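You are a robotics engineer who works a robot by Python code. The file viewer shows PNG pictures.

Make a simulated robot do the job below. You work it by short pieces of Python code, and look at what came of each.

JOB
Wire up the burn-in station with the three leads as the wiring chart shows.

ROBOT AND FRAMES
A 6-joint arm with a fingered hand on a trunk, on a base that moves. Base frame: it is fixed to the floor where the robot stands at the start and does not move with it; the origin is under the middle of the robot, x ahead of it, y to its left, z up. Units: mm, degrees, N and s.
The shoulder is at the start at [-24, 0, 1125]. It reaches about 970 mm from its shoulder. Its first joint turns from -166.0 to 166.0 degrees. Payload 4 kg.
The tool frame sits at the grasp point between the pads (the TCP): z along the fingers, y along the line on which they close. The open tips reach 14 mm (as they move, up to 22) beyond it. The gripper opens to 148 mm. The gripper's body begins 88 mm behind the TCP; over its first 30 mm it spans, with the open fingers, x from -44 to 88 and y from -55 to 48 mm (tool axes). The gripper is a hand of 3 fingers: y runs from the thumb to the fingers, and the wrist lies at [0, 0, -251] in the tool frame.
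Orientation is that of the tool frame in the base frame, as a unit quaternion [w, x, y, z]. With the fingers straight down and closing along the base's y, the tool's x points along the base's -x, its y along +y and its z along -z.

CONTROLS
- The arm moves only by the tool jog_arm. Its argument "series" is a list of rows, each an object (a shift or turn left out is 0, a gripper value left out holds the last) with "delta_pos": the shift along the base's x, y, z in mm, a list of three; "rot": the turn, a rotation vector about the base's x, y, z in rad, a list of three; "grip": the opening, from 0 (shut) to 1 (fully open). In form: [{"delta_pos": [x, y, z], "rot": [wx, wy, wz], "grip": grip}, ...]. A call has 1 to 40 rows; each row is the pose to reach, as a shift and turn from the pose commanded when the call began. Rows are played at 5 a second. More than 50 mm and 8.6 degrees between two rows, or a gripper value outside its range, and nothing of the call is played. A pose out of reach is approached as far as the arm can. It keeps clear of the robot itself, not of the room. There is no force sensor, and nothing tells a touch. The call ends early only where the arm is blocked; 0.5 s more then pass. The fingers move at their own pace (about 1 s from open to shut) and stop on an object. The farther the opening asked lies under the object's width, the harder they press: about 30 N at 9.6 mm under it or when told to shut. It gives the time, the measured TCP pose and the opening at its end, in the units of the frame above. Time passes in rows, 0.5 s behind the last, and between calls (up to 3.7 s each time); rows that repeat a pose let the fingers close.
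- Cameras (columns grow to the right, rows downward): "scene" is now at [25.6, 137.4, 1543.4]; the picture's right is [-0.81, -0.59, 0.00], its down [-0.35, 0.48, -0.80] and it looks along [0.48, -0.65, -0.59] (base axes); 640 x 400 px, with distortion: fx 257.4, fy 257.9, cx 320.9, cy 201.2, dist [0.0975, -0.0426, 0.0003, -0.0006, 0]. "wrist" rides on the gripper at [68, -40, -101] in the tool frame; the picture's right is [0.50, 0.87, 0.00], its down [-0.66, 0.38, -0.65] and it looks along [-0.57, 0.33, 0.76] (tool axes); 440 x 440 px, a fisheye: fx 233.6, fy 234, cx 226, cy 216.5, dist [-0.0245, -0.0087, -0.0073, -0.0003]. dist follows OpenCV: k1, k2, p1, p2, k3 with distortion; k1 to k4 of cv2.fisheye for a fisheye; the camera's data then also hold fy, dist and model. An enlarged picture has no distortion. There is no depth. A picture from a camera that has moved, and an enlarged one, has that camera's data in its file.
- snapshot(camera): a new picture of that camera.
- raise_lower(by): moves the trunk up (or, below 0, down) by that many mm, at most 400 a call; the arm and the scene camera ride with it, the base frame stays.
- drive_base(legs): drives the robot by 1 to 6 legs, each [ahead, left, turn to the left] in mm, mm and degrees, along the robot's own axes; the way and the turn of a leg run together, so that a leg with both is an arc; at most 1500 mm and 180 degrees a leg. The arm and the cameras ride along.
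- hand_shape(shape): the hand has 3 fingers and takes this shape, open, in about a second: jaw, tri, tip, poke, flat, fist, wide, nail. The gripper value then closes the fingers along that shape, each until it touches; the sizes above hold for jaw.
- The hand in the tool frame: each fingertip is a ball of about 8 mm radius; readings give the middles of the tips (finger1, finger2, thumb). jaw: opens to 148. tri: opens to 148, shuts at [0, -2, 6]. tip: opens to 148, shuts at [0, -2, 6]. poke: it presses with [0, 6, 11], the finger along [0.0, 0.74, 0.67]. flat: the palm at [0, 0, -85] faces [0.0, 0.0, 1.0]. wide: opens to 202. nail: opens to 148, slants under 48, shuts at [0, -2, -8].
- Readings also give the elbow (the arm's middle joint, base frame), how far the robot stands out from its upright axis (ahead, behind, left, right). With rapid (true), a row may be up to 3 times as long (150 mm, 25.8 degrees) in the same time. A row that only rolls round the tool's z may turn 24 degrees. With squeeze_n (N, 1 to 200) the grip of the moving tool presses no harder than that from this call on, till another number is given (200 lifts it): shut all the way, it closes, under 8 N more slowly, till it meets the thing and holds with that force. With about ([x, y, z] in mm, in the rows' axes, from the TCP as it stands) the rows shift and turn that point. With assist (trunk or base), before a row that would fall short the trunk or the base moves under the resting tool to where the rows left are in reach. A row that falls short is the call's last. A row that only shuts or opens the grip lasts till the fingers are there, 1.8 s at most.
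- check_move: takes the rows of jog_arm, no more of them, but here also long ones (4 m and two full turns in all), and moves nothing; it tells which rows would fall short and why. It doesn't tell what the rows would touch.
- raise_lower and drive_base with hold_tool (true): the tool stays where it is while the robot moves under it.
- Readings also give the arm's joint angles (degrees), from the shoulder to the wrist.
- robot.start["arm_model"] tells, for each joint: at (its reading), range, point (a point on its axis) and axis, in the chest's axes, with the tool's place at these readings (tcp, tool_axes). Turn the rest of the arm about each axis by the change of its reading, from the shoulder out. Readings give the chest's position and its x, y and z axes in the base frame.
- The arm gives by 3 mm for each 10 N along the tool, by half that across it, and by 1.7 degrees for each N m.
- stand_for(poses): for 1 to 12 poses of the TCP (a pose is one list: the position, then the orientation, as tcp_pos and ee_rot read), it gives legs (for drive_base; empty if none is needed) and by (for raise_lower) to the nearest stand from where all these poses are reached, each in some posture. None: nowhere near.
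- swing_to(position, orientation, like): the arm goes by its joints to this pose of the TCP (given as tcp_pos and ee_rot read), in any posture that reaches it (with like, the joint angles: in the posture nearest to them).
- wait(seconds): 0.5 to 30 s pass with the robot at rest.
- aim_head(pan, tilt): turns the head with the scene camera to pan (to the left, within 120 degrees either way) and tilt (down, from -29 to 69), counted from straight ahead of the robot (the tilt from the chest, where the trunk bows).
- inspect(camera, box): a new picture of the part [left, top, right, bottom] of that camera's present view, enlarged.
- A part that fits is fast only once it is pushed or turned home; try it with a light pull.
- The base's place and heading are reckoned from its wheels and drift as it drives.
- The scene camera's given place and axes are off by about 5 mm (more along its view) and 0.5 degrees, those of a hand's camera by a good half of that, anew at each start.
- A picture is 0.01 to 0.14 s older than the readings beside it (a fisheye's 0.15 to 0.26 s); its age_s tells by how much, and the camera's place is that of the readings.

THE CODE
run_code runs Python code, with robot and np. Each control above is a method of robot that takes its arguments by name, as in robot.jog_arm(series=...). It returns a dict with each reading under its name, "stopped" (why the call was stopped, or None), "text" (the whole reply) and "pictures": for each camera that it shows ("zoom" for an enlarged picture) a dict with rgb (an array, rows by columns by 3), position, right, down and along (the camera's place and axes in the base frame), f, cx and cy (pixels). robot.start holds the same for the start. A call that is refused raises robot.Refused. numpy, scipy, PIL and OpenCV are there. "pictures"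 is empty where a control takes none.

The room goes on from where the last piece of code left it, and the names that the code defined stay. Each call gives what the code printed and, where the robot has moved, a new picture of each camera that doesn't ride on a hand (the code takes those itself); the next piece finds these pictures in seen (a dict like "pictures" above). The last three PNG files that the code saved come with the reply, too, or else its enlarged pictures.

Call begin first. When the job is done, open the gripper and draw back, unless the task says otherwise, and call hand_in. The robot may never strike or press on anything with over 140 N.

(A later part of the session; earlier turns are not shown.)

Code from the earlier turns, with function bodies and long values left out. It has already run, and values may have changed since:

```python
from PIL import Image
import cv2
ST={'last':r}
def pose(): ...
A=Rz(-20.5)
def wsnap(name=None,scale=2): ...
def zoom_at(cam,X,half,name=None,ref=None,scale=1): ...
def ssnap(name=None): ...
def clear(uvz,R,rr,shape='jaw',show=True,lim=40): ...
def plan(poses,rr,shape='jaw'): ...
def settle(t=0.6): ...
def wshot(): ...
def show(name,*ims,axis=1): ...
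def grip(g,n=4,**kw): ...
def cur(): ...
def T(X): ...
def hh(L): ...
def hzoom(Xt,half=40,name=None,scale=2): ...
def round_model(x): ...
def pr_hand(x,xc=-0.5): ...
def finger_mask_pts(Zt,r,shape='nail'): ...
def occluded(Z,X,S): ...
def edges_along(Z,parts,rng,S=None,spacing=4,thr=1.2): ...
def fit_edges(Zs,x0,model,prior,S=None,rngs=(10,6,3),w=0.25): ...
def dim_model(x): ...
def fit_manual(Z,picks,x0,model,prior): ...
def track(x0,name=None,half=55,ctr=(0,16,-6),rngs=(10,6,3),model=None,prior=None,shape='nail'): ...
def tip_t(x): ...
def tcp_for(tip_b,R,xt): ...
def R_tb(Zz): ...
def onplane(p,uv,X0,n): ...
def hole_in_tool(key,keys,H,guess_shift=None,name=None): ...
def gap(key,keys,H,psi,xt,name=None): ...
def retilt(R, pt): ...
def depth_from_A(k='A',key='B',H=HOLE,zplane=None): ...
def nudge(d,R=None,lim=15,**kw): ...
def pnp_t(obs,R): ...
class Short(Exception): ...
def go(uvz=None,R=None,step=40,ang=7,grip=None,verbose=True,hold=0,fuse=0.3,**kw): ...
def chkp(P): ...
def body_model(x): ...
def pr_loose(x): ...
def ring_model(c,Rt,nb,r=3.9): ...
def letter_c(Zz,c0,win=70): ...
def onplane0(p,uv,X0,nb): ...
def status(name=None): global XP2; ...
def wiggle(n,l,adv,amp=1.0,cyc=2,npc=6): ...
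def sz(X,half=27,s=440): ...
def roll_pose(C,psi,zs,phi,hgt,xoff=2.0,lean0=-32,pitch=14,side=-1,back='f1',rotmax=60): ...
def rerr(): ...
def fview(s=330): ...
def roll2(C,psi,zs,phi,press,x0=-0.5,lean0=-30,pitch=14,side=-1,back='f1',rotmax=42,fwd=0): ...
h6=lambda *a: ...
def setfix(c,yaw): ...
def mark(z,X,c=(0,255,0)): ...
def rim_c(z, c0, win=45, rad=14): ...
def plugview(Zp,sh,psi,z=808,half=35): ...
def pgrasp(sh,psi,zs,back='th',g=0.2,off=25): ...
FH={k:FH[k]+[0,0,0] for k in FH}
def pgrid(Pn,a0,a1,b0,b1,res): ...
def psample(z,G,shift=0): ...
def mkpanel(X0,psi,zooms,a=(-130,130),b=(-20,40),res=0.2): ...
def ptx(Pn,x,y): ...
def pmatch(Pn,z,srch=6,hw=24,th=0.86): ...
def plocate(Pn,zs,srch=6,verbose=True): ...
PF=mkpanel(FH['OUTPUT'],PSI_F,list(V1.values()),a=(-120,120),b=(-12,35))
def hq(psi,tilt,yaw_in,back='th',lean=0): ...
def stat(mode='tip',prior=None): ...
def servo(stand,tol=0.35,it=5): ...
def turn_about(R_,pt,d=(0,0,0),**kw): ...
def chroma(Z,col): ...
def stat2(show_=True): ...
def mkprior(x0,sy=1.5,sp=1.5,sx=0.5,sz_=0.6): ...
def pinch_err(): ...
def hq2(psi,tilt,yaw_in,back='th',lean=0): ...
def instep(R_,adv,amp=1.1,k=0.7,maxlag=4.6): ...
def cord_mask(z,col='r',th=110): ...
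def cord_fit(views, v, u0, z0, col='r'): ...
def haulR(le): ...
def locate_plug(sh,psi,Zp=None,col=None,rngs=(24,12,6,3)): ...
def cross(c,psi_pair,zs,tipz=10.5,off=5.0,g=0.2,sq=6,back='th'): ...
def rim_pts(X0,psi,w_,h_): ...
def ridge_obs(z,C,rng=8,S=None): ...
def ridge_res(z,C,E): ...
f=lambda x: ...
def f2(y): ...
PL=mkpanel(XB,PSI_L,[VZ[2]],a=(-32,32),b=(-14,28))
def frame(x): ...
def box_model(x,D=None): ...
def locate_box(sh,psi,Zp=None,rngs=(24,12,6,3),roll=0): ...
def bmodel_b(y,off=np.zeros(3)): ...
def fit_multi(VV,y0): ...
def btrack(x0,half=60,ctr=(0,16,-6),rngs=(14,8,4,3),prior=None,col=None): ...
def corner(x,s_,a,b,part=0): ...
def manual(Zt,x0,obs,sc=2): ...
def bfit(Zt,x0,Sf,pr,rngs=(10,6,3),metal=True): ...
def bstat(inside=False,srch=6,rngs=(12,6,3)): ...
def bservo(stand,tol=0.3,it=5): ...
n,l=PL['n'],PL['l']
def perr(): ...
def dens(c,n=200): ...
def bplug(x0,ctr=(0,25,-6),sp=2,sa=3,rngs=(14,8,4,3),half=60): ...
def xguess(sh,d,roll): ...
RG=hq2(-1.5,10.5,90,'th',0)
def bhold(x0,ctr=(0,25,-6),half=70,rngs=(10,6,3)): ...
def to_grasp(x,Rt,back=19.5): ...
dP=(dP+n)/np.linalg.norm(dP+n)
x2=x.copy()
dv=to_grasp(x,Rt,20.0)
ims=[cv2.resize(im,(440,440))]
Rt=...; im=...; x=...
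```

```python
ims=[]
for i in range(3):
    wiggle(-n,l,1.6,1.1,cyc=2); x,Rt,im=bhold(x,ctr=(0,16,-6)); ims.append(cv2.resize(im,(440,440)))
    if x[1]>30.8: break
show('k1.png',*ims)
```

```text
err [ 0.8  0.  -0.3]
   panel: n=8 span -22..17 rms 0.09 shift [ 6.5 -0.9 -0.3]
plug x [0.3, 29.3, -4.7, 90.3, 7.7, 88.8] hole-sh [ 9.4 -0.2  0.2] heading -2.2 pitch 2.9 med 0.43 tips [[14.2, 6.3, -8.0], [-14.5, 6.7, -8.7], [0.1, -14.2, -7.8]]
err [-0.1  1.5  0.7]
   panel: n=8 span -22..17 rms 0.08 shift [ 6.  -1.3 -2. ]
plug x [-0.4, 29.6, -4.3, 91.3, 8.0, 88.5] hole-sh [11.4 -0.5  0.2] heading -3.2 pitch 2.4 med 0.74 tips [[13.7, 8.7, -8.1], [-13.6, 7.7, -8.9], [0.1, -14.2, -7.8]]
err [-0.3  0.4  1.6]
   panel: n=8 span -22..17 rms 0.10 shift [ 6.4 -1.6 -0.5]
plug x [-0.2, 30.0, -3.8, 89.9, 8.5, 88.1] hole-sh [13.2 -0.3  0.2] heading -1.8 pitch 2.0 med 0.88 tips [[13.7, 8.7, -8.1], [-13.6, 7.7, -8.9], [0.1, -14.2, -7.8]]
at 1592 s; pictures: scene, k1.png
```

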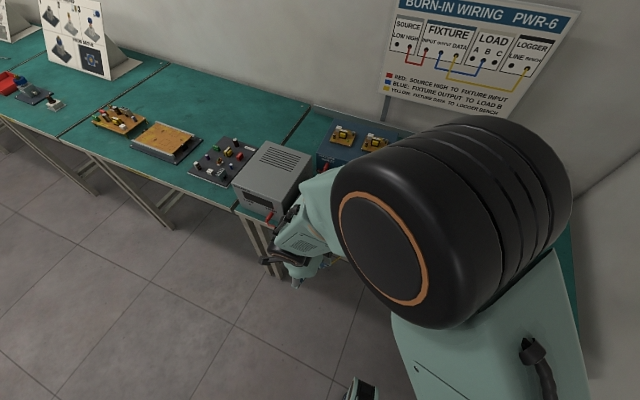

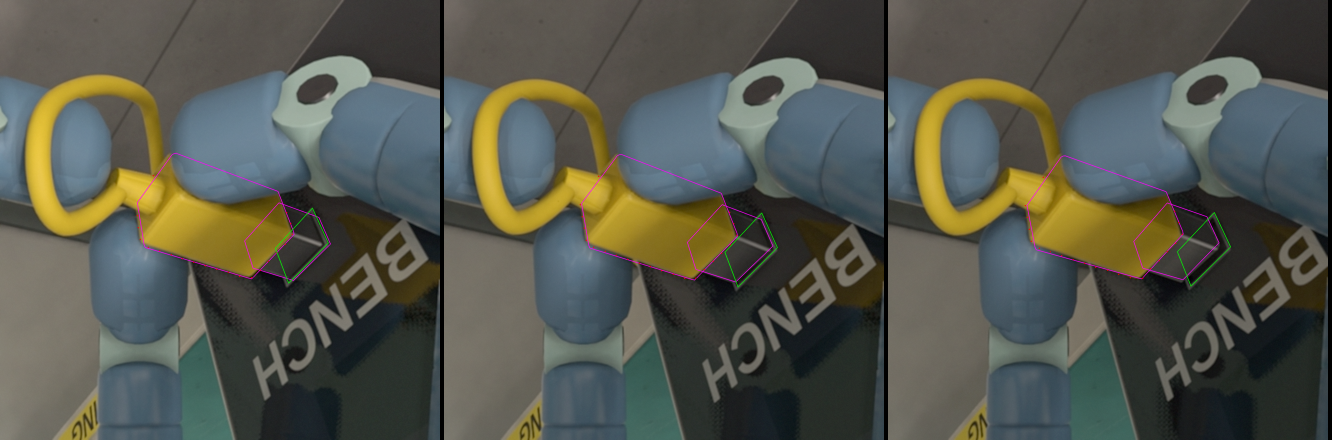

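```python
nudge(-12*n,step=2,verbose=False)
def btrack2(x0,**kw):
    x0=np.array(x0,float); ft=np.array(ST['last']['fingertips']); pc=(ft[0]+ft[1])/2
    def pr(x):
        d,ew,eh=frame(x); e=eh if abs(eh[0])>abs(ew[0]) else ew
        return np.r_[((pc-x[:3])@e)/0.6,(x[1:3]-x0[1:3])/2,(x[3:]-x0[3:])/4]
    return btrack(x0,prior=pr,**kw)
x,Zw,im=btrack2(x); Image.fromarray(im).save('k1.png')
P=[((322,-190,870),hq2(0,8,90,'th',0)),((380,-230,900),hq2(0,8,90,'th',0)),((520,-230,925),hq2(0,8,90,'th',0)),((630,-190,925),hq2(3,8,90,'th',0)),((645,-176,880),hq2(3.4,8,90,'th',0)),((655,-174,837),hq2(3.4,8,90,'th',0)),((678,-172,837),hq2(3.4,14,90,'th',0))]
plan(P,15,'nail')
```

```text
in hand [0.26, 29.37, -5.0, 89.41, 4.32, 90.43] sd [0.33, 0.27, 0.4, 0.55, 0.53, 1.32] med 0.29 n 99 tips [[13.7, 8.7, -8.1], [-13.6, 7.7, -8.9], [0.1, -14.2, -7.8]]
[ 322. -190.  870.] [-52.5  25.8   0.  128.4 -38.4  20.3  88.3] True
   clear {'logger': (18.8, 'f1.0')}
[ 380. -230.  900.] [-42.6  21.2   0.  126.4 -27.9  23.1  67.7] True
   clear {'logger': (9.3, 'f1.1')}
[ 520. -230.  925.] [-31.9  28.8   0.  103.2 -14.3  35.5  42.9] True
   clear {'logger': (37.9, 'f1.1')}
[ 630. -190.  925.] [-29.4  43.3   0.   73.9  -9.7  49.2  32.2] True
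   clear {'logger': (36.7, 'f1.1')}
[ 645. -176.  880.] [-29.6  50.2   0.   68.2  -9.8  48.1  32.2] True
   clear {'logger': (22.6, 'th.0'), 'fixture': (38.1, 'f1.1'), 'load': (34.5, 'f2.0')}
[ 655. -174.  837.] [-29.   55.8   0.   64.4 -10.   46.2  32. ] True
   clear {'logger': (15.4, 'cam'), 'fixture': (20.6, 'f1.0'), 'load': (29.9, 'f2.0'), 'table': (32.0, 'th.2')}
[ 678. -172.  837.] [-29.2  55.9   0.   65.1 -15.1  40.5  35.9] True
   clear {'logger': (15.4, 'cam'), 'fixture': (2.3, 'f2.0'), 'load': (25.6, 'f2.0'), 'table': (30.3, 'th.2')}
at 1594 s; pictures: scene, k1.png
```

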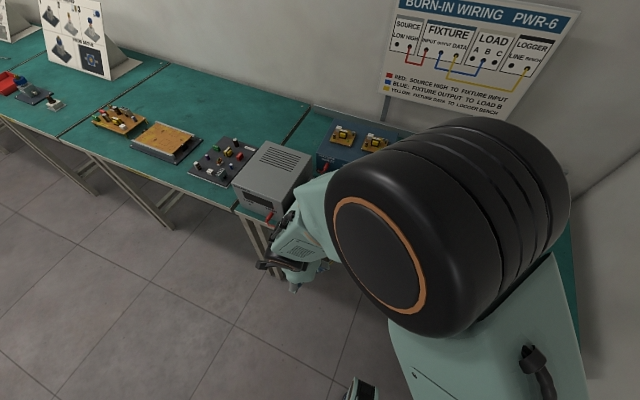

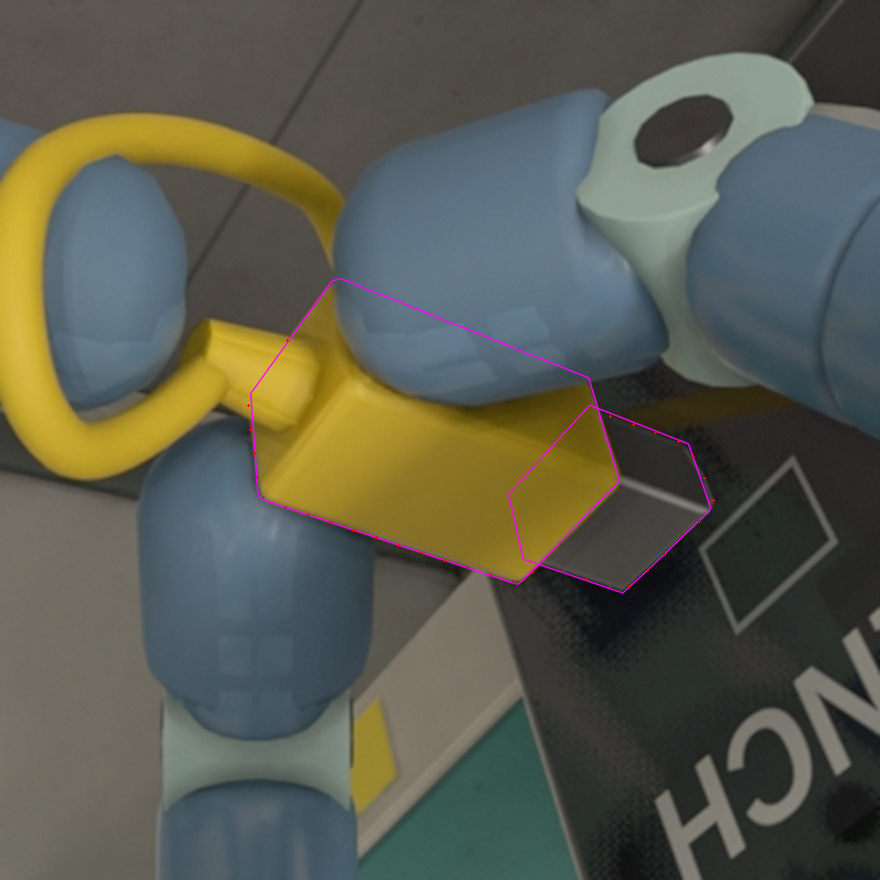

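```python
R8=hq2(0,6,90,'th',0); go((315,-170,840),hq2(0,10,90,'th',0),step=6,hold=0); go((330,-225,850),R8,step=8,ang=2); go((380,-240,900),R8,step=10); w1=wshot()
go((470,-235,930),R8,step=10,hold=1); x,Zw,im=btrack2(x); w2=wsnap(); show('k1.png',w1['rgb'],w2['rgb'],cv2.resize(im,(440,440)))
```

```text
t 1596.8 tcp [ 314.9 -169.1  840.3] err [-0.1  0.9  0.3] [-0.1  0.  -0.3] w 14.8 j [-56, 31, 127, -52, 19, 106]
t 1598.8 tcp [ 330.7 -224.1  850.5] err [0.7 0.9 0.5] [ 0.  -0.  -0.3] w 14.9 j [-47, 27, 131, -40, 16, 86]
t 1600.9 tcp [ 379.5 -241.5  899.3] err [-0.5 -1.5 -0.7] [ 0.  -0.  -0.3] w 15.0 j [-41, 21, 127, -23, 24, 62]
t 1603.8 tcp [ 470.9 -234.2  929.5] err [ 0.9  0.8 -0.5] [ 0.1 -0.1  0.3] w 15.0 j [-34, 24, 111, -14, 34, 45]
in hand [0.18, 29.7, -5.07, 89.76, 4.42, 90.66] sd [0.32, 0.26, 0.39, 0.55, 0.53, 1.34] med 0.3 n 100 tips [[13.7, 8.7, -8.1], [-13.6, 7.7, -8.9], [0.1, -14.2, -7.8]]
at 1604 s; pictures: scene, k1.png
```

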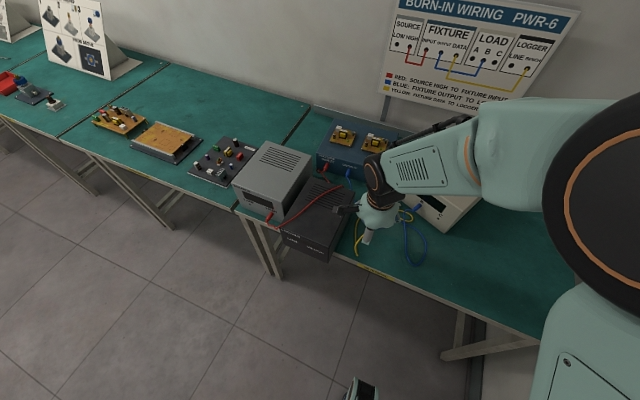

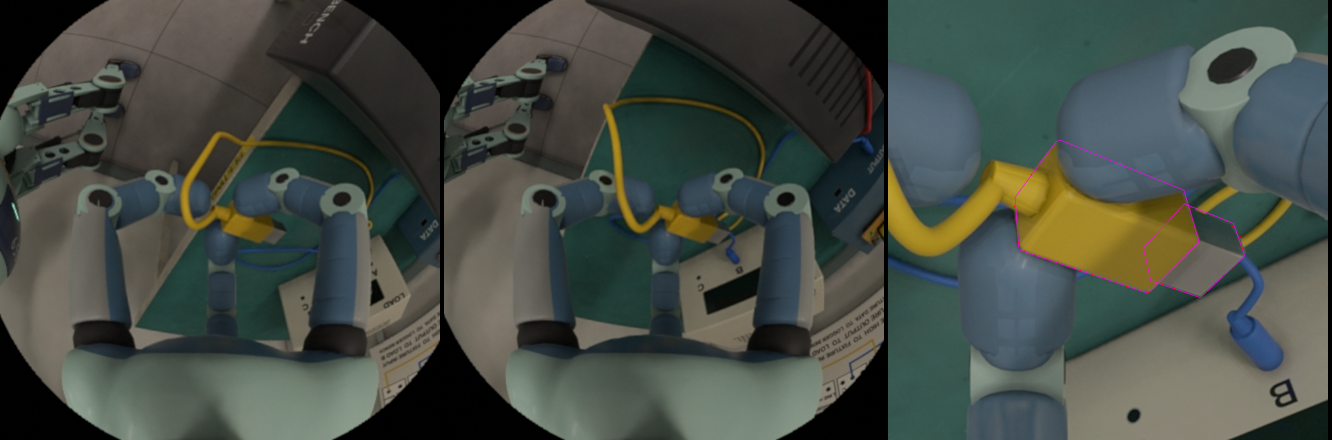

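```python
go((560,-215,930),R8,step=10); RD_=hq2(3.4,4.4,89.7,'th',0)
go((630,-185,915),RD_,step=10,ang=2); go((640,-176,875),RD_,step=8,hold=1); w1=wshot(); x,Zw,im=btrack2(x)
s=ssnap(); z=zoom_at('scene',(560,-230,810),80,None,s)
show('k1.png',w1['rgb'],cv2.resize(im,(440,440))); Image.fromarray(z['rgb']).save('k2.png'); print(FH, PF['shift'])
```

```text
t 1606.9 tcp [ 561.1 -216.5  929.4] err [ 1.1 -1.5 -0.6] [ 0.1 -0.1  0.3] w 15.0 j [-30, 34, 92, -10, 43, 37]
t 1608.9 tcp [ 630.3 -185.7  914.5] err [ 0.3 -0.7 -0.5] [-0.2 -0.2 -0.4] w 15.0 j [-29, 46, 70, -7, 54, 31]
t 1610.7 tcp [ 640.5 -175.9  875.7] err [0.5 0.1 0.7] [ 0. -0. -0.] w 15.1 j [-29, 52, 65, -7, 52, 30]
in hand [0.46, 29.91, -4.95, 89.04, 4.55, 90.97] sd [0.3, 0.25, 0.38, 0.55, 0.53, 1.32] med 0.24 n 99 tips [[13.7, 8.7, -8.1], [-13.6, 7.7, -8.9], [0.1, -14.2, -7.8]]
{'INPUT': array([695.8,  -9.9, 846. ]), 'OUTPUT': array([700.7, -90. , 846. ]), 'DATA': array([ 705.3, -170.1,  846. ])} [ 0.3  1.1 -0.3]
at 1612 s; pictures: scene, k1.png, k2.png
```

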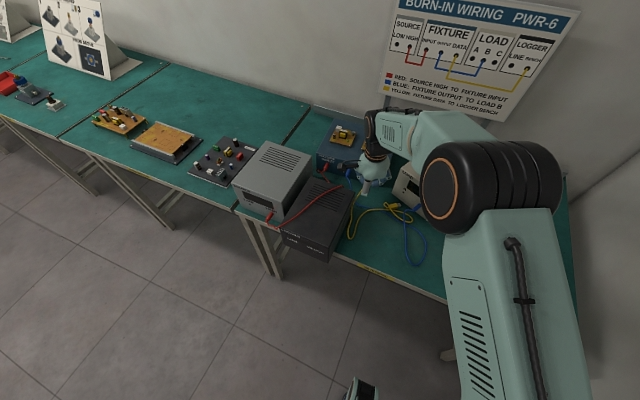

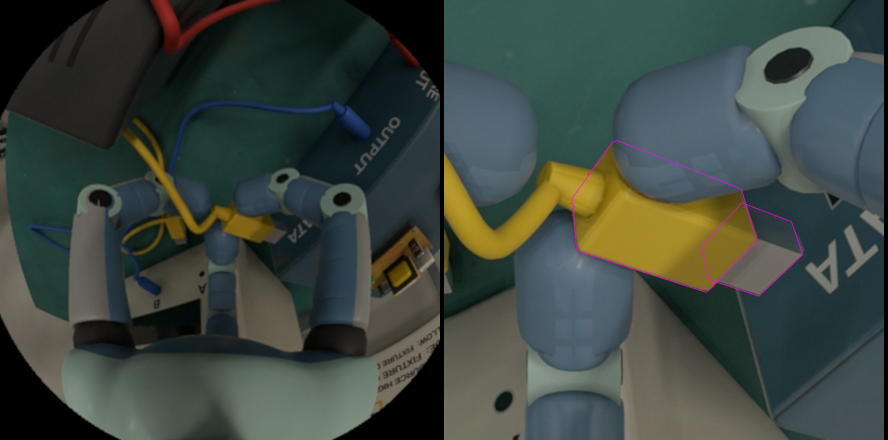

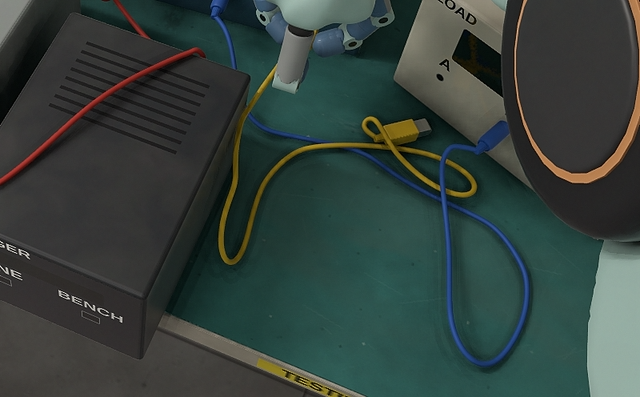

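```python
n,l=PF['n'],PF['l']; tipT=x[:3]+frame(x)[0]*13; RD_=hq2(3.4,4.5,89.3,'th',0)
PF['shift']=np.array([4.,-2,0]); a=FH['DATA']+PF['shift']-20*n-(A.T@RD_)@tipT; print(a); clear(a-PF['shift'],RD_,15,'nail')
go(a,RD_,step=6,hold=1)
J=dict(back='th',col='y',ctr=(0,27,-8),Pn=PF,hole=FH['DATA'].copy(),aux=[FH['OUTPUT']+[4,0,14]],x=x.copy(),pz=x[2]+(5.5-x[1])*np.tan(np.radians(x[4])),vb=True)
im=bstat(srch=9); Image.fromarray(im).save('k1.png')
tx=PF['tex'].copy()
for p_ in PF['pts']: cv2.circle(tx,tuple(int(t) for t in p_),3,(0,255,0),1)
Image.fromarray(tx).save('k2.png')
```

```text
[ 647.  -176.   838.7]
{'logger': (17.9, 'cam'), 'fixture': (29.3, 'f1.0'), 'load': (35.8, 'f2.0'), 'table': (34.7, 'th.2')}
t 1613.7 tcp [ 646.3 -176.   838.9] err [-0.7 -0.   0.2] [ 0.   0.2 -0.1] w 15.1 j [-29, 56, 63, -7, 51, 31]
   panel: n=13 span -95..21 rms 0.35 shift [5.8 1.3 0.3]
  hole-tip 22.97 1.73 -0.43 | hole-sh 35.97 1.72 -0.52 | pitch -0.4 yaw -0.1 roll 0.7 | lag 0.5 -0.1 -0.2 | x [0.4, 29.7, -5.0, 89.3, 4.8, 90.7] med 0.26 tips [[13.7, 8.7, -8.1], [-13.6, 7.7, -8.9], [0.1, -14.2, -7.8]]
at 1614 s; pictures: scene, k1.png, k2.png
```

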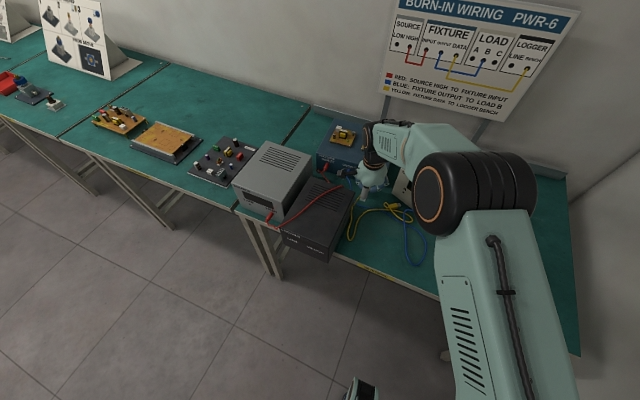

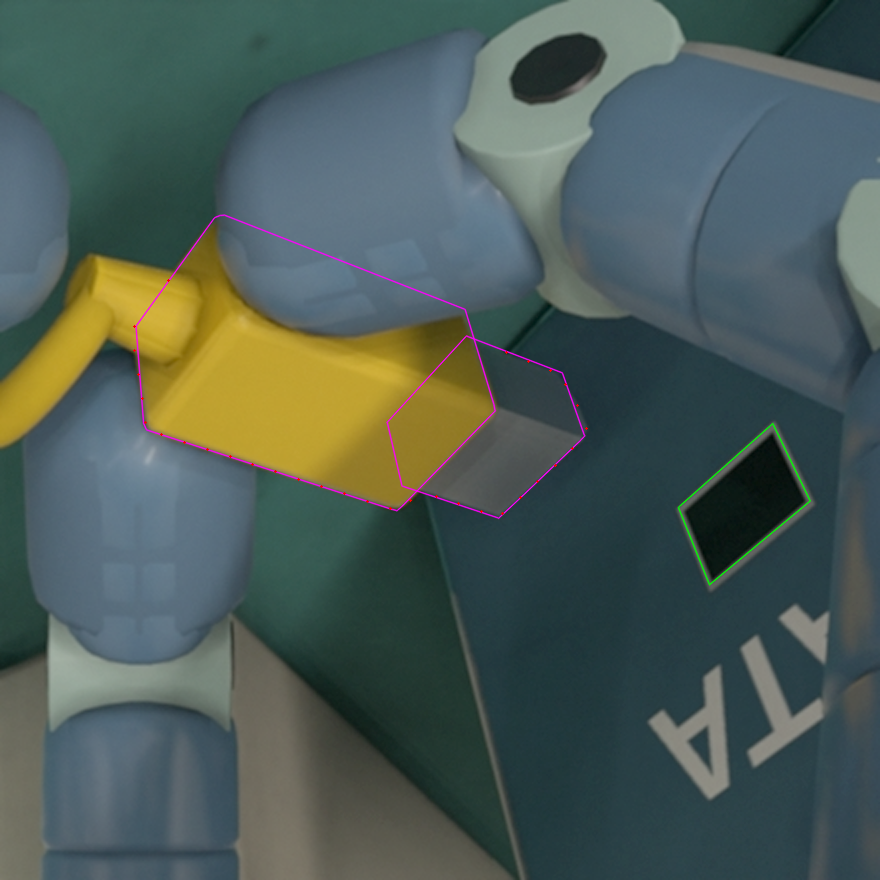

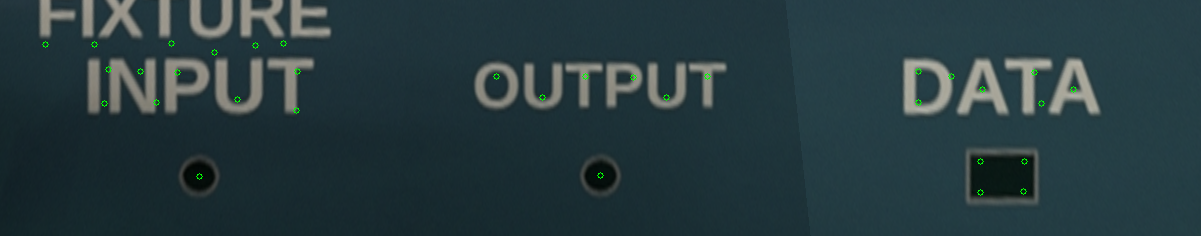

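```python
J['hole']=FH['DATA']+np.array([0,-0.1,-0.2])
RD_=hq2(3.4,5.0,89.3,'th',-0.5); a=retilt(RD_,tipT)+J['vt']-9*n; go(a,RD_,step=3,hold=1,fuse=0)
bservo(8,0.6,2); im=bservo(2.0); Image.fromarray(im).save('k1.png'); clear(T(pose()[0])-PF['shift'],pose()[1],15,'nail')
```

```text
t 1615.5 tcp [ 660.8 -171.8  838.4] err [0.  1.7 0.5] [0.1 0.1 0. ] w 15.1 j [-29, 58, 58, -8, 53, 30]
   panel: n=15 span -95..21 rms 0.30 shift [ 4.3 -0.4  0.6]
  hole-tip 8.28 0.73 0.14 | hole-sh 21.28 0.64 0.22 | pitch 0.3 yaw -0.4 roll 0.5 | lag 0.1 -1.9 -0.4 | x [0.1, 29.8, -5.0, 89.7, 4.7, 90.7] med 0.28 tips [[13.7, 8.7, -8.1], [-13.6, 7.7, -8.9], [0.1, -14.2, -7.8]]
   panel: n=14 span -95..21 rms 0.34 shift [ 6.1  1.7 -0.3]
  hole-tip 7.77 0.17 0.07 | hole-sh 20.77 0.07 0.14 | pitch 0.3 yaw -0.5 roll 0.3 | lag -1.1 -0.1 0.4 | x [0.1, 29.9, -5.0, 89.7, 4.7, 90.6] med 0.26 tips [[13.7, 8.7, -8.1], [-13.6, 7.7, -8.9], [0.1, -14.2, -7.8]]
   panel: n=14 span -95..21 rms 0.33 shift [ 6.1  1.7 -0.3]
  hole-tip 7.82 0.13 0.07 | hole-sh 20.82 0.03 0.14 | pitch 0.3 yaw -0.5 roll 0.2 | lag -1.1 -0.1 0.4 | x [0.1, 29.9, -5.0, 89.7, 4.7, 90.5] med 0.30 tips [[13.7, 8.7, -8.1], [-13.6, 7.7, -8.9], [0.1, -14.2, -7.8]]
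   panel: n=14 span -95..21 rms 0.24 shift [ 5.2  0.6 -0.7]
  hole-tip 3.17 -0.11 0.37 | hole-sh 16.17 -0.05 0.46 | pitch 0.4 yaw 0.3 roll 0.7 | lag 1.2 -0.1 -0.1 | x [0.5, 29.8, -5.0, 88.9, 4.6, 91.0] med 0.34 tips [[13.7, 8.7, -8.1], [-13.6, 7.7, -8.9], [0.1, -14.2, -7.8]]
   panel: n=13 span -95..21 rms 0.32 shift [ 4.6  0.5 -1.3]
  hole-tip 1.66 0.87 -0.48 | hole-sh 14.66 0.86 -0.38 | pitch 0.5 yaw -0.0 roll 0.9 | lag 1.3 0.9 0.2 | x [0.3, 29.9, -5.0, 89.3, 4.6, 91.2] med 0.31 tips [[13.7, 8.7, -8.1], [-13.6, 7.7, -8.9], [0.1, -14.2, -7.8]]
   panel: n=13 span -95..21 rms 0.28 shift [ 4.3  0.7 -0.3]
  hole-tip 1.17 -0.49 0.49 | hole-sh 14.17 -0.50 0.58 | pitch 0.4 yaw -0.0 roll 1.0 | lag 0.2 -0.6 0.9 | x [0.3, 29.9, -5.0, 89.3, 4.6, 91.2] med 0.33 tips [[13.7, 8.7, -8.1], [-13.6, 7.7, -8.9], [0.1, -14.2, -7.8]]
   panel: n=13 span -95..21 rms 0.29 shift [ 4.7  1.  -1.1]
  hole-tip 2.08 -0.08 -0.37 | hole-sh 15.08 -0.10 -0.28 | pitch 0.4 yaw -0.1 roll 0.9 | lag 1.9 -0.8 0.2 | x [0.3, 29.9, -5.0, 89.3, 4.6, 91.2] med 0.31 tips [[13.7, 8.7, -8.1], [-13.6, 7.7, -8.9], [0.1, -14.2, -7.8]]
   panel: n=13 span -95..21 rms 0.28 shift [ 4.6  1.  -1.2]
  hole-tip 2.13 -0.29 -0.29 | hole-sh 15.13 -0.20 -0.21 | pitch 0.3 yaw 0.4 roll 0.8 | lag 1.9 -0.9 -0.1 | x [0.4, 29.9, -4.9, 88.9, 4.7, 91.0] med 0.29 tips [[13.7, 8.7, -8.1], [-13.6, 7.7, -8.9], [0.1, -14.2, -7.8]]
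{'logger': (26.4, 'cam'), 'fixture': (12.3, 'f1.0'), 'load': (28.0, 'f2.0'), 'table': (35.3, 'th.2')}
at 1625 s; pictures: scene, k1.png
```

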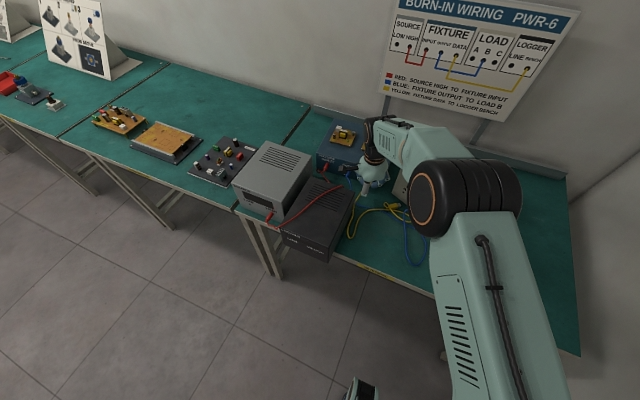

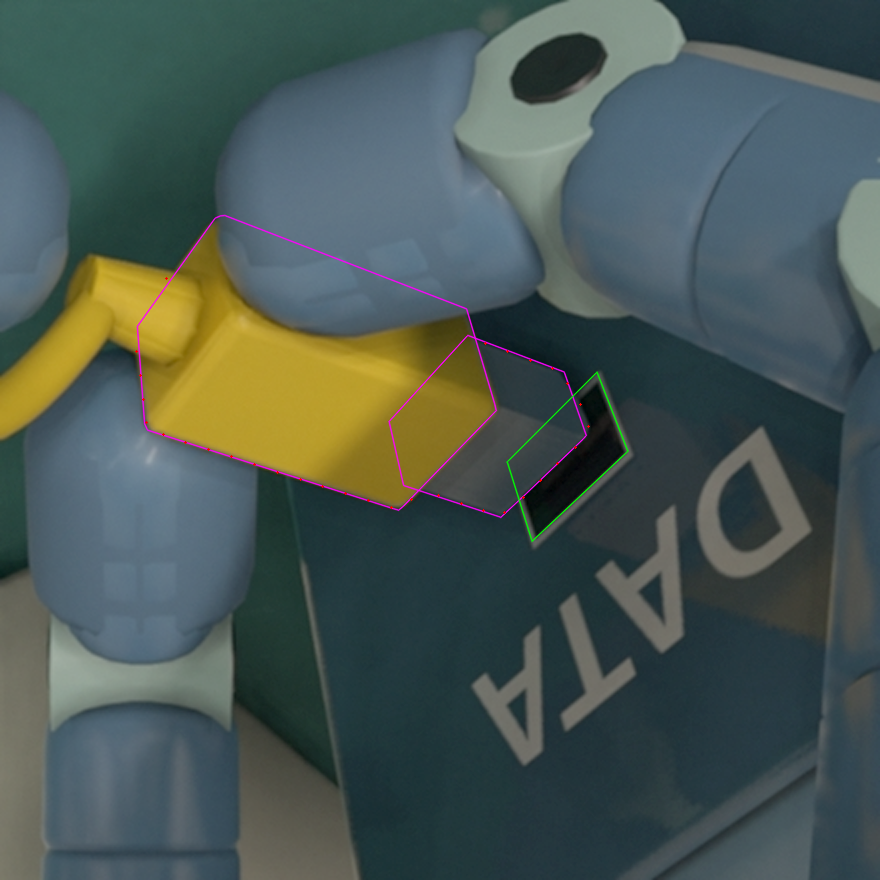

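```python
J['hole']=FH['DATA']+np.array([0,-0.1,0.2]); ims=[]
nudge(n*3.0,verbose=False); ims.append(cv2.resize(bstat(),(440,440)))
wiggle(n,l,2.0,0.6); ims.append(cv2.resize(bstat(True),(440,440))); print(perr())
if J['lag']@n<2.6:
    wiggle(n,l,2.0,0.6); ims.append(cv2.resize(bstat(True),(440,440))); print(perr())
show('k1.png',*ims); Image.fromarray(J['im']).save('k2.png'); clear(T(pose()[0])-PF['shift'],pose()[1],15,'nail')
```

```text
panel: n=12 span -95..21 rms 0.28 shift [ 4.5  3.4 -0.9]
  hole-tip -0.38 -1.95 -2.25 | hole-sh 12.56 -1.31 -1.16 | pitch 4.8 yaw 2.8 roll 0.4 | lag 1.5 -0.6 0.3 | x [1.5, 29.6, -6.7, 86.4, 0.2, 90.9] med 0.62 tips [[13.7, 8.7, -8.1], [-13.6, 7.7, -8.9], [0.1, -14.2, -7.8]]
err [-0.7 -0.8  1.1]
   panel: n=12 span -95..21 rms 0.30 shift [6.1 1.8 0.2]
  hole-tip -2.36 -0.08 -1.06 | hole-sh 10.64 0.09 -0.78 | pitch 1.3 yaw 0.7 roll -0.3 | lag 0.7 0.7 -1.1 | x [0.7, 29.8, -5.9, 88.5, 3.8, 90.1] med 0.38 tips [[13.7, 8.7, -8.1], [-13.6, 7.7, -8.9], [0.1, -14.2, -7.8]]
[-0.   0.4 -0.3]
err [-1.7  1.2 -0.7]
   panel: n=12 span -95..21 rms 0.30 shift [ 6.1  2.2 -1.4]
  hole-tip -3.93 -0.18 -0.97 | hole-sh 9.06 -0.36 -0.72 | pitch 1.1 yaw -0.8 roll -0.2 | lag 1.7 -1.3 0.7 | x [0.2, 29.7, -5.9, 90.0, 3.9, 90.0] med 0.37 tips [[13.7, 8.7, -8.1], [-13.6, 7.7, -8.9], [0.1, -14.2, -7.8]]
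[ 0.  -0.7 -0.3]
{'logger': (29.6, 'cam'), 'fixture': (6.7, 'f1.0'), 'load': (25.9, 'f2.0'), 'table': (34.6, 'th.2')}
at 1633 s; pictures: scene, k1.png, k2.png
```

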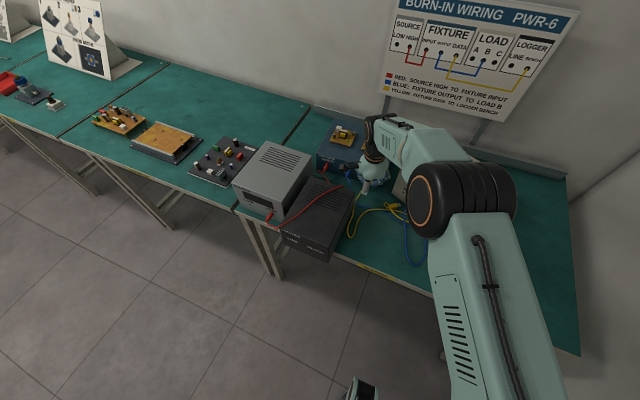

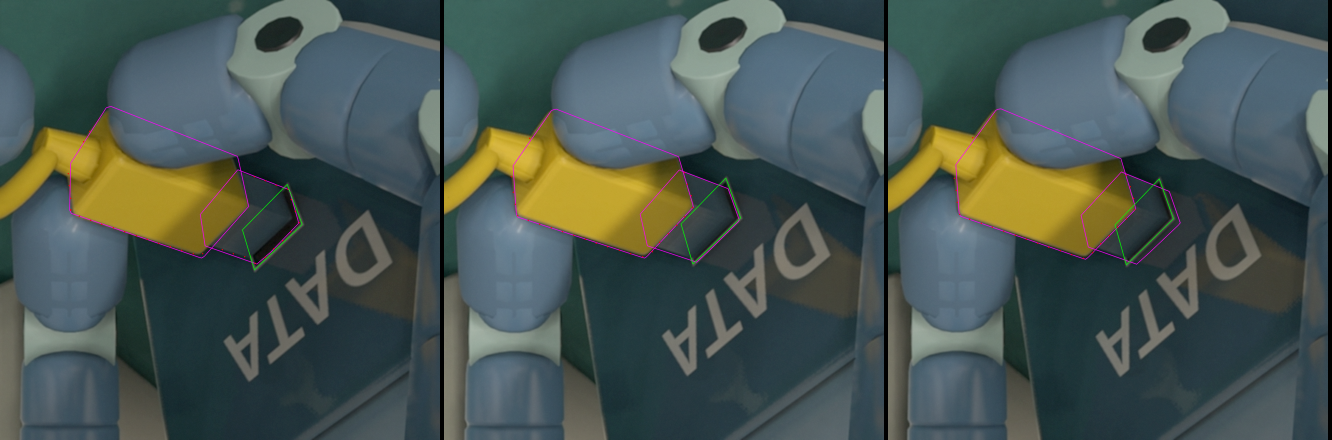

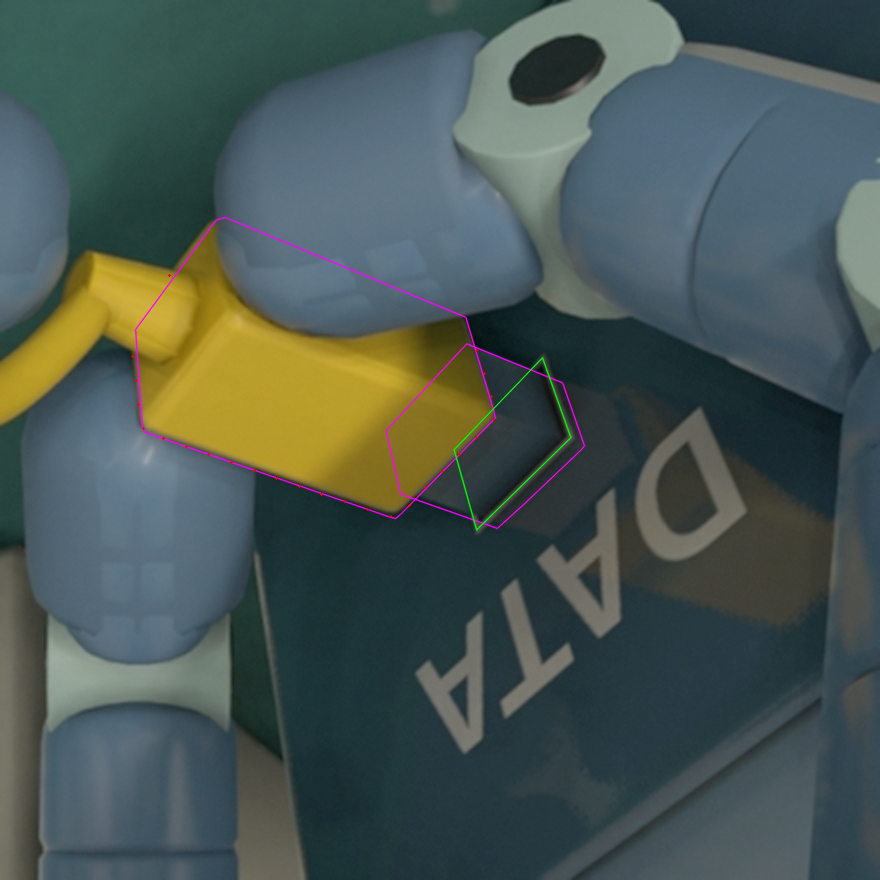

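```python
def binstep(R_,adv,amp=0.9,k=0.7,maxlag=4.6,bias=np.zeros(3)):
    n,l=J['Pn']['n'],J['Pn']['l']; pe=perr()-bias; x=J['x']; d=frame(x)[0]; pin=x[:3]+d*(7.0-x[1])/d[1]
    turn_about(R_,pin,np.clip(k*pe,-2,2)); wiggle(n,l,float(np.clip(maxlag+0.8-J['lag']@n,0,adv)),amp)
    im=bstat(True); p_,Rm=pose(); print('     perr',perr(),end=' '); clear(T(p_)-J['Pn']['shift'],Rm,15,'nail',lim=10); return cv2.resize(im,(440,440))
J['vb']=False; ims=[binstep(hq2(3.4,t,89.7,'th',-0.5),1.6) for t in (7,9.5,12)]; show('k1.png',*ims)
```

```text
err [-1.3 -0.1 -0.2]
  hole-tip -5.65 -0.30 -1.03 | hole-sh 7.34 -0.02 -0.46 | pitch 2.5 yaw 1.3 roll -0.5 | lag 1.3 0.0 0.2 | x [0.8, 29.8, -5.7, 88.5, 4.6, 90.1] med 0.28 tips [[13.7, 8.7, -8.1], [-13.6, 7.7, -8.9], [0.1, -14.2, -7.8]]
     perr [-0.   0.5  0.6] {'fixture': (5.4, 'f1.0')}
err [-2.2  1.  -0.8]
  hole-tip -7.02 -0.45 -1.28 | hole-sh 5.97 -0.28 -0.72 | pitch 2.5 yaw 0.8 roll -0.1 | lag 2.1 -0.8 1.0 | x [0.5, 30.1, -4.5, 89.0, 6.9, 90.3] med 0.20 tips [[13.7, 8.7, -8.1], [-13.6, 7.7, -8.9], [0.1, -14.2, -7.8]]
     perr [-0.   0.   0.3] {'fixture': (5.8, 'f1.0')}
err [-2.3 -0.7  0.3]
  hole-tip -7.71 -0.54 -1.28 | hole-sh 5.28 -0.25 -0.69 | pitch 2.6 yaw 1.3 roll -0.2 | lag 2.4 0.6 -0.2 | x [0.6, 29.8, -3.7, 88.4, 9.1, 90.4] med 0.28 tips [[13.7, 8.7, -8.1], [-13.6, 7.7, -8.9], [0.1, -14.2, -7.8]]
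     perr [-0.   0.3  0.4] {'fixture': (7.0, 'f1.0')}
at 1646 s; pictures: scene, k1.png
```

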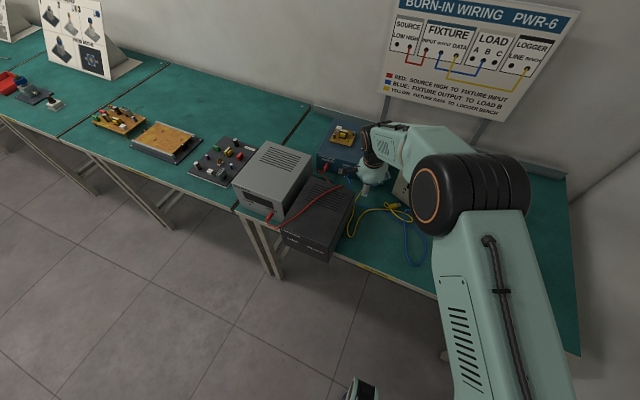

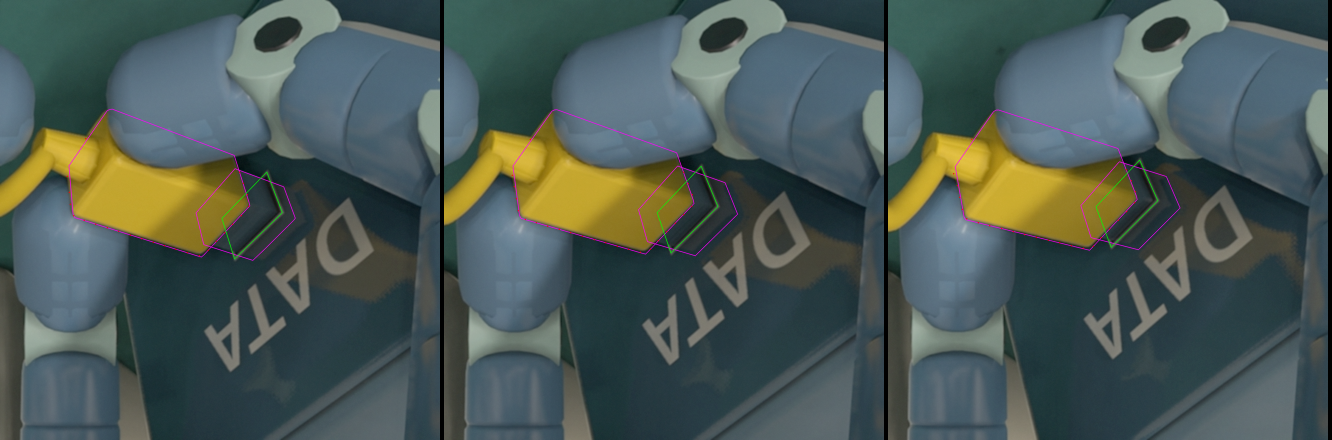

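```python
ims=[binstep(hq2(3.4,t,89.7,'th',-0.5),1.6,bias=np.array([0,0,-0.4])) for t in (13,13.5,14)]; show('k1.png',*ims)
```

```text
err [-2.5  1.  -0.8]
  hole-tip -8.96 -0.27 -1.03 | hole-sh 4.04 -0.26 -0.82 | pitch 0.9 yaw 0.1 roll -0.0 | lag 2.6 -1.3 0.5 | x [0.3, 29.1, -2.8, 89.6, 11.9, 90.4] med 0.31 tips [[13.7, 8.7, -8.1], [-13.1, 8.1, -9.4], [0.1, -14.2, -7.8]]
     perr [ 0.  -0.2 -0.5] {'fixture': (5.6, 'f1.0')}
err [-3.3 -0.6 -1.3]
  hole-tip -9.04 -0.41 -1.21 | hole-sh 3.95 0.02 -0.88 | pitch 1.4 yaw 1.9 roll -0.4 | lag 3.4 0.3 1.3 | x [0.9, 28.6, -2.8, 87.9, 11.8, 90.4] med 0.31 tips [[12.7, 6.7, -8.0], [-12.5, 7.7, -7.8], [0.1, -14.2, -7.8]]
     perr [-0.   0.8 -0.3] {'fixture': (4.7, 'f1.0')}
err [-3.6  0.3 -0.2]
  hole-tip -9.77 -0.25 -1.09 | hole-sh 3.23 -0.23 -0.81 | pitch 1.2 yaw 0.1 roll -0.1 | lag 3.5 -0.6 0.2 | x [-0.2, 28.5, -2.6, 89.8, 12.4, 90.6] med 0.29 tips [[12.7, 6.7, -8.0], [-13.0, 6.7, -7.5], [0.1, -14.2, -7.8]]
     perr [ 0.  -0.2 -0.3] {'fixture': (4.0, 'f1.0')}
at 1657 s; pictures: scene, k1.png
```

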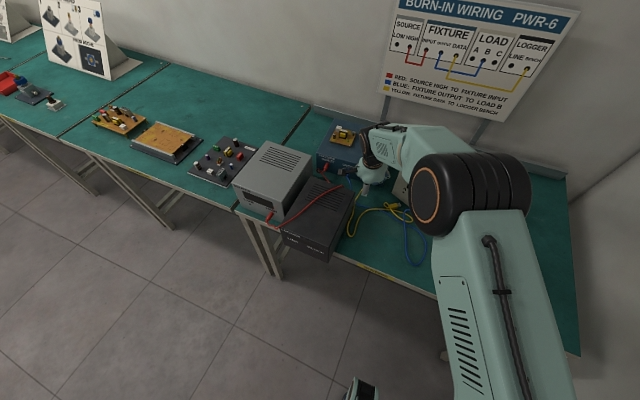

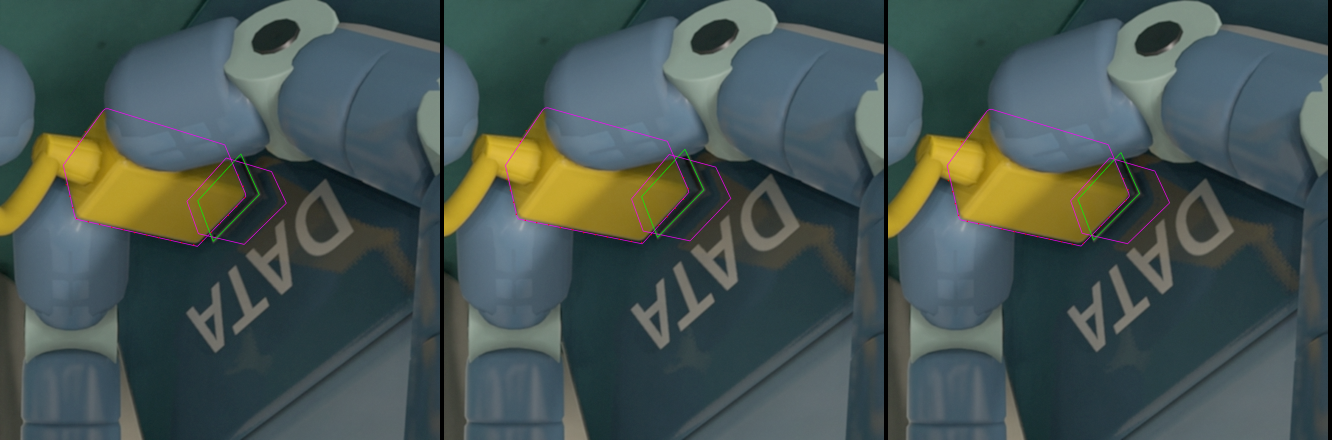

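```python
ims=[binstep(hq2(3.4,t,89.7,'th',-0.5),1.5,amp=1.1,maxlag=5.2,bias=np.array([0,0,-0.4])) for t in (14.5,15.5,16.5)]; show('k1.png',*ims); Image.fromarray(J['im']).save('k2.png'); print(PF['shift'])
```

```text
err [-3.3  0.1 -0.8]
  hole-tip -12.63 -0.21 -1.17 | hole-sh 0.36 -0.38 -0.71 | pitch 2.0 yaw -0.7 roll 0.1 | lag 3.3 -0.3 0.8 | x [-0.4, 29.0, -2.4, 90.6, 12.2, 90.4] med 0.25 tips [[12.8, 8.0, -7.9], [-12.8, 8.2, -7.7], [0.1, -14.2, -7.8]]
     perr [ 0.  -0.7  0.1] {'fixture': (2.2, 'f1.0')}
err [-3.3 -0.2 -2.2]
  hole-tip -13.15 -0.44 -1.39 | hole-sh -0.17 -0.12 -0.84 | pitch 2.4 yaw 1.4 roll -0.5 | lag 3.2 -0.0 2.1 | x [0.5, 28.7, -2.7, 88.4, 12.7, 90.6] med 0.31 tips [[12.8, 8.0, -7.9], [-12.8, 8.2, -7.7], [0.1, -14.2, -7.8]]
     perr [-0.   0.4  0.1] {'fixture': (0.4, 'f1.0')}
err [-4.4 -0.8 -2.6]
  hole-tip -13.22 -0.60 -1.28 | hole-sh -0.25 -0.10 -0.67 | pitch 2.7 yaw 2.2 roll -0.4 | lag 4.4 0.5 2.6 | x [0.7, 28.4, -2.2, 87.6, 13.7, 90.8] med 0.19 tips [[12.6, 6.9, -8.5], [-12.8, 8.2, -7.7], [0.1, -14.2, -7.8]]
     perr [-0.   0.8  0.4] {'fixture': (3.6, 'f1.0')}
[ 6.6  0.8 -0.8]
at 1669 s; pictures: scene, k1.png, k2.png
```

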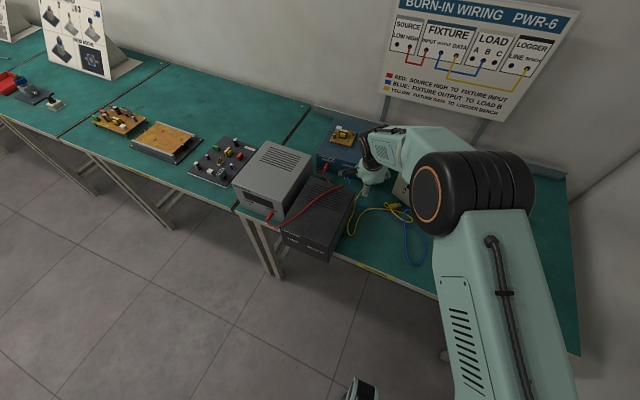

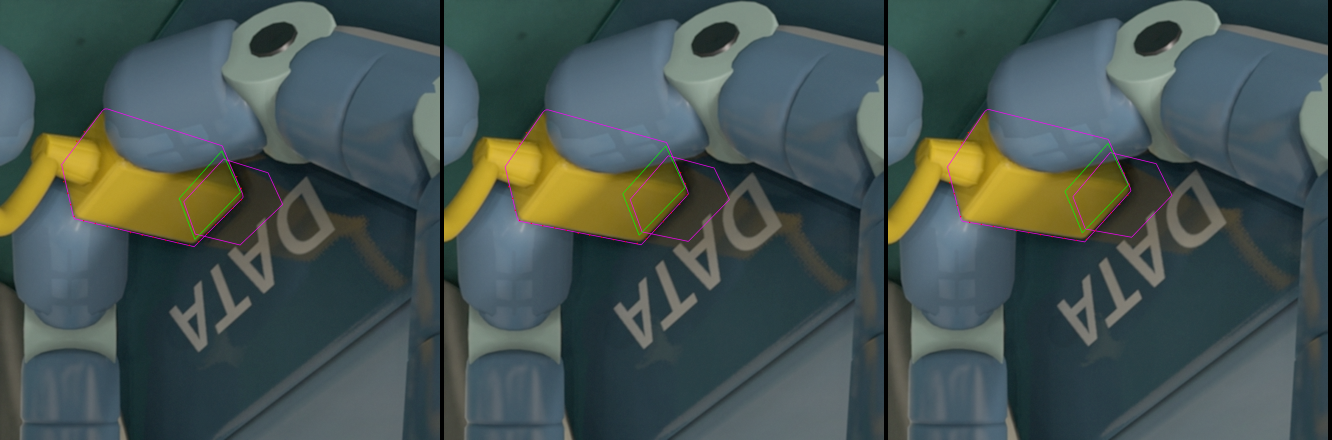

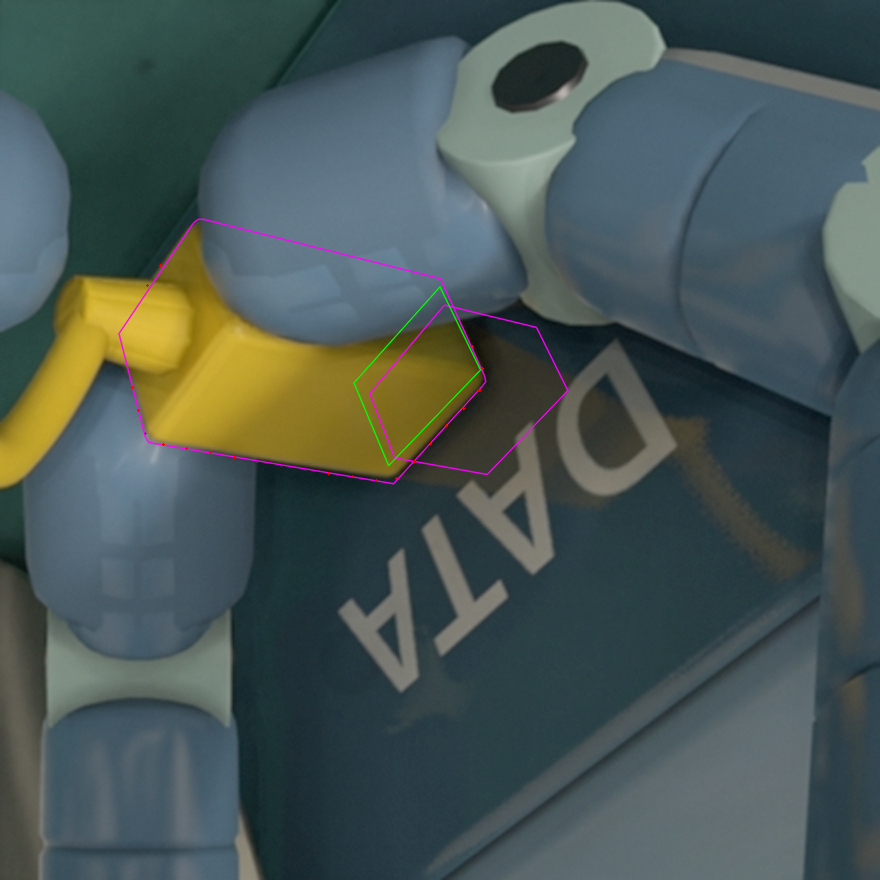

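```python
nudge(-3.5*n+[0,0,-1.5],verbose=False); ims=[cv2.resize(bstat(True),(440,440))]
nudge(-2.5*n,verbose=False); ims.append(cv2.resize(bstat(True),(440,440)))
grip(0.14,3); grip(0.2,4); ims.append(cv2.resize(bstat(True),(440,440))); show('k1.png',*ims)
nudge(-14*n,step=2); w1=wshot(); Image.fromarray(w1['rgb']).resize((880,880),Image.LANCZOS).save('k2.png')
```

```text
hole-tip -13.26 -0.57 -1.29 | hole-sh -0.28 -0.17 -0.72 | pitch 2.5 yaw 1.7 roll -0.3 | lag 2.9 0.3 1.0 | x [0.5, 29.5, -1.7, 88.1, 14.0, 90.7] med 0.30 tips [[12.7, 7.5, -8.3], [-12.8, 8.5, -8.1], [0.1, -14.2, -7.8]]
  hole-tip -13.35 -0.55 -1.18 | hole-sh -0.37 -0.15 -0.69 | pitch 2.2 yaw 1.8 roll -0.3 | lag 0.7 0.5 0.8 | x [0.5, 29.7, -1.5, 88.1, 14.4, 90.6] med 0.25 tips [[12.7, 7.5, -8.3], [-12.8, 8.5, -8.1], [0.1, -14.2, -7.8]]
w 20.2 [[13.3, 8.2, -9.6], [-14.0, 9.1, -10.1], [-0.3, -17.9, -7.8]] tcp [ 682.6 -170.8  835.2]
w 27.5 [[14.8, 13.9, -9.7], [-16.0, 11.6, -9.0], [0.0, -22.7, -7.5]] tcp [ 683.5 -171.8  838.5]
  hole-tip -12.46 -1.20 -1.47 | hole-sh 0.52 -0.49 -1.27 | pitch 0.9 yaw 3.1 roll -1.0 | lag 0.9 -0.9 0.6 | x [0.9, 28.8, -1.6, 86.6, 15.7, 90.4] med 0.43 tips [[19.5, 10.3, -7.7], [-19.8, 11.0, -7.7], [0.0, -22.7, -7.5]]
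t 1677.6 tcp [ 670.  -173.1  837.5] err [ 0.4 -1.1  0.2] [ 0.1 -0.1  0.1] w 29.0 j [-30, 54, 71, -20, 36, 42]
at 1678 s; pictures: scene, k1.png, k2.png
```

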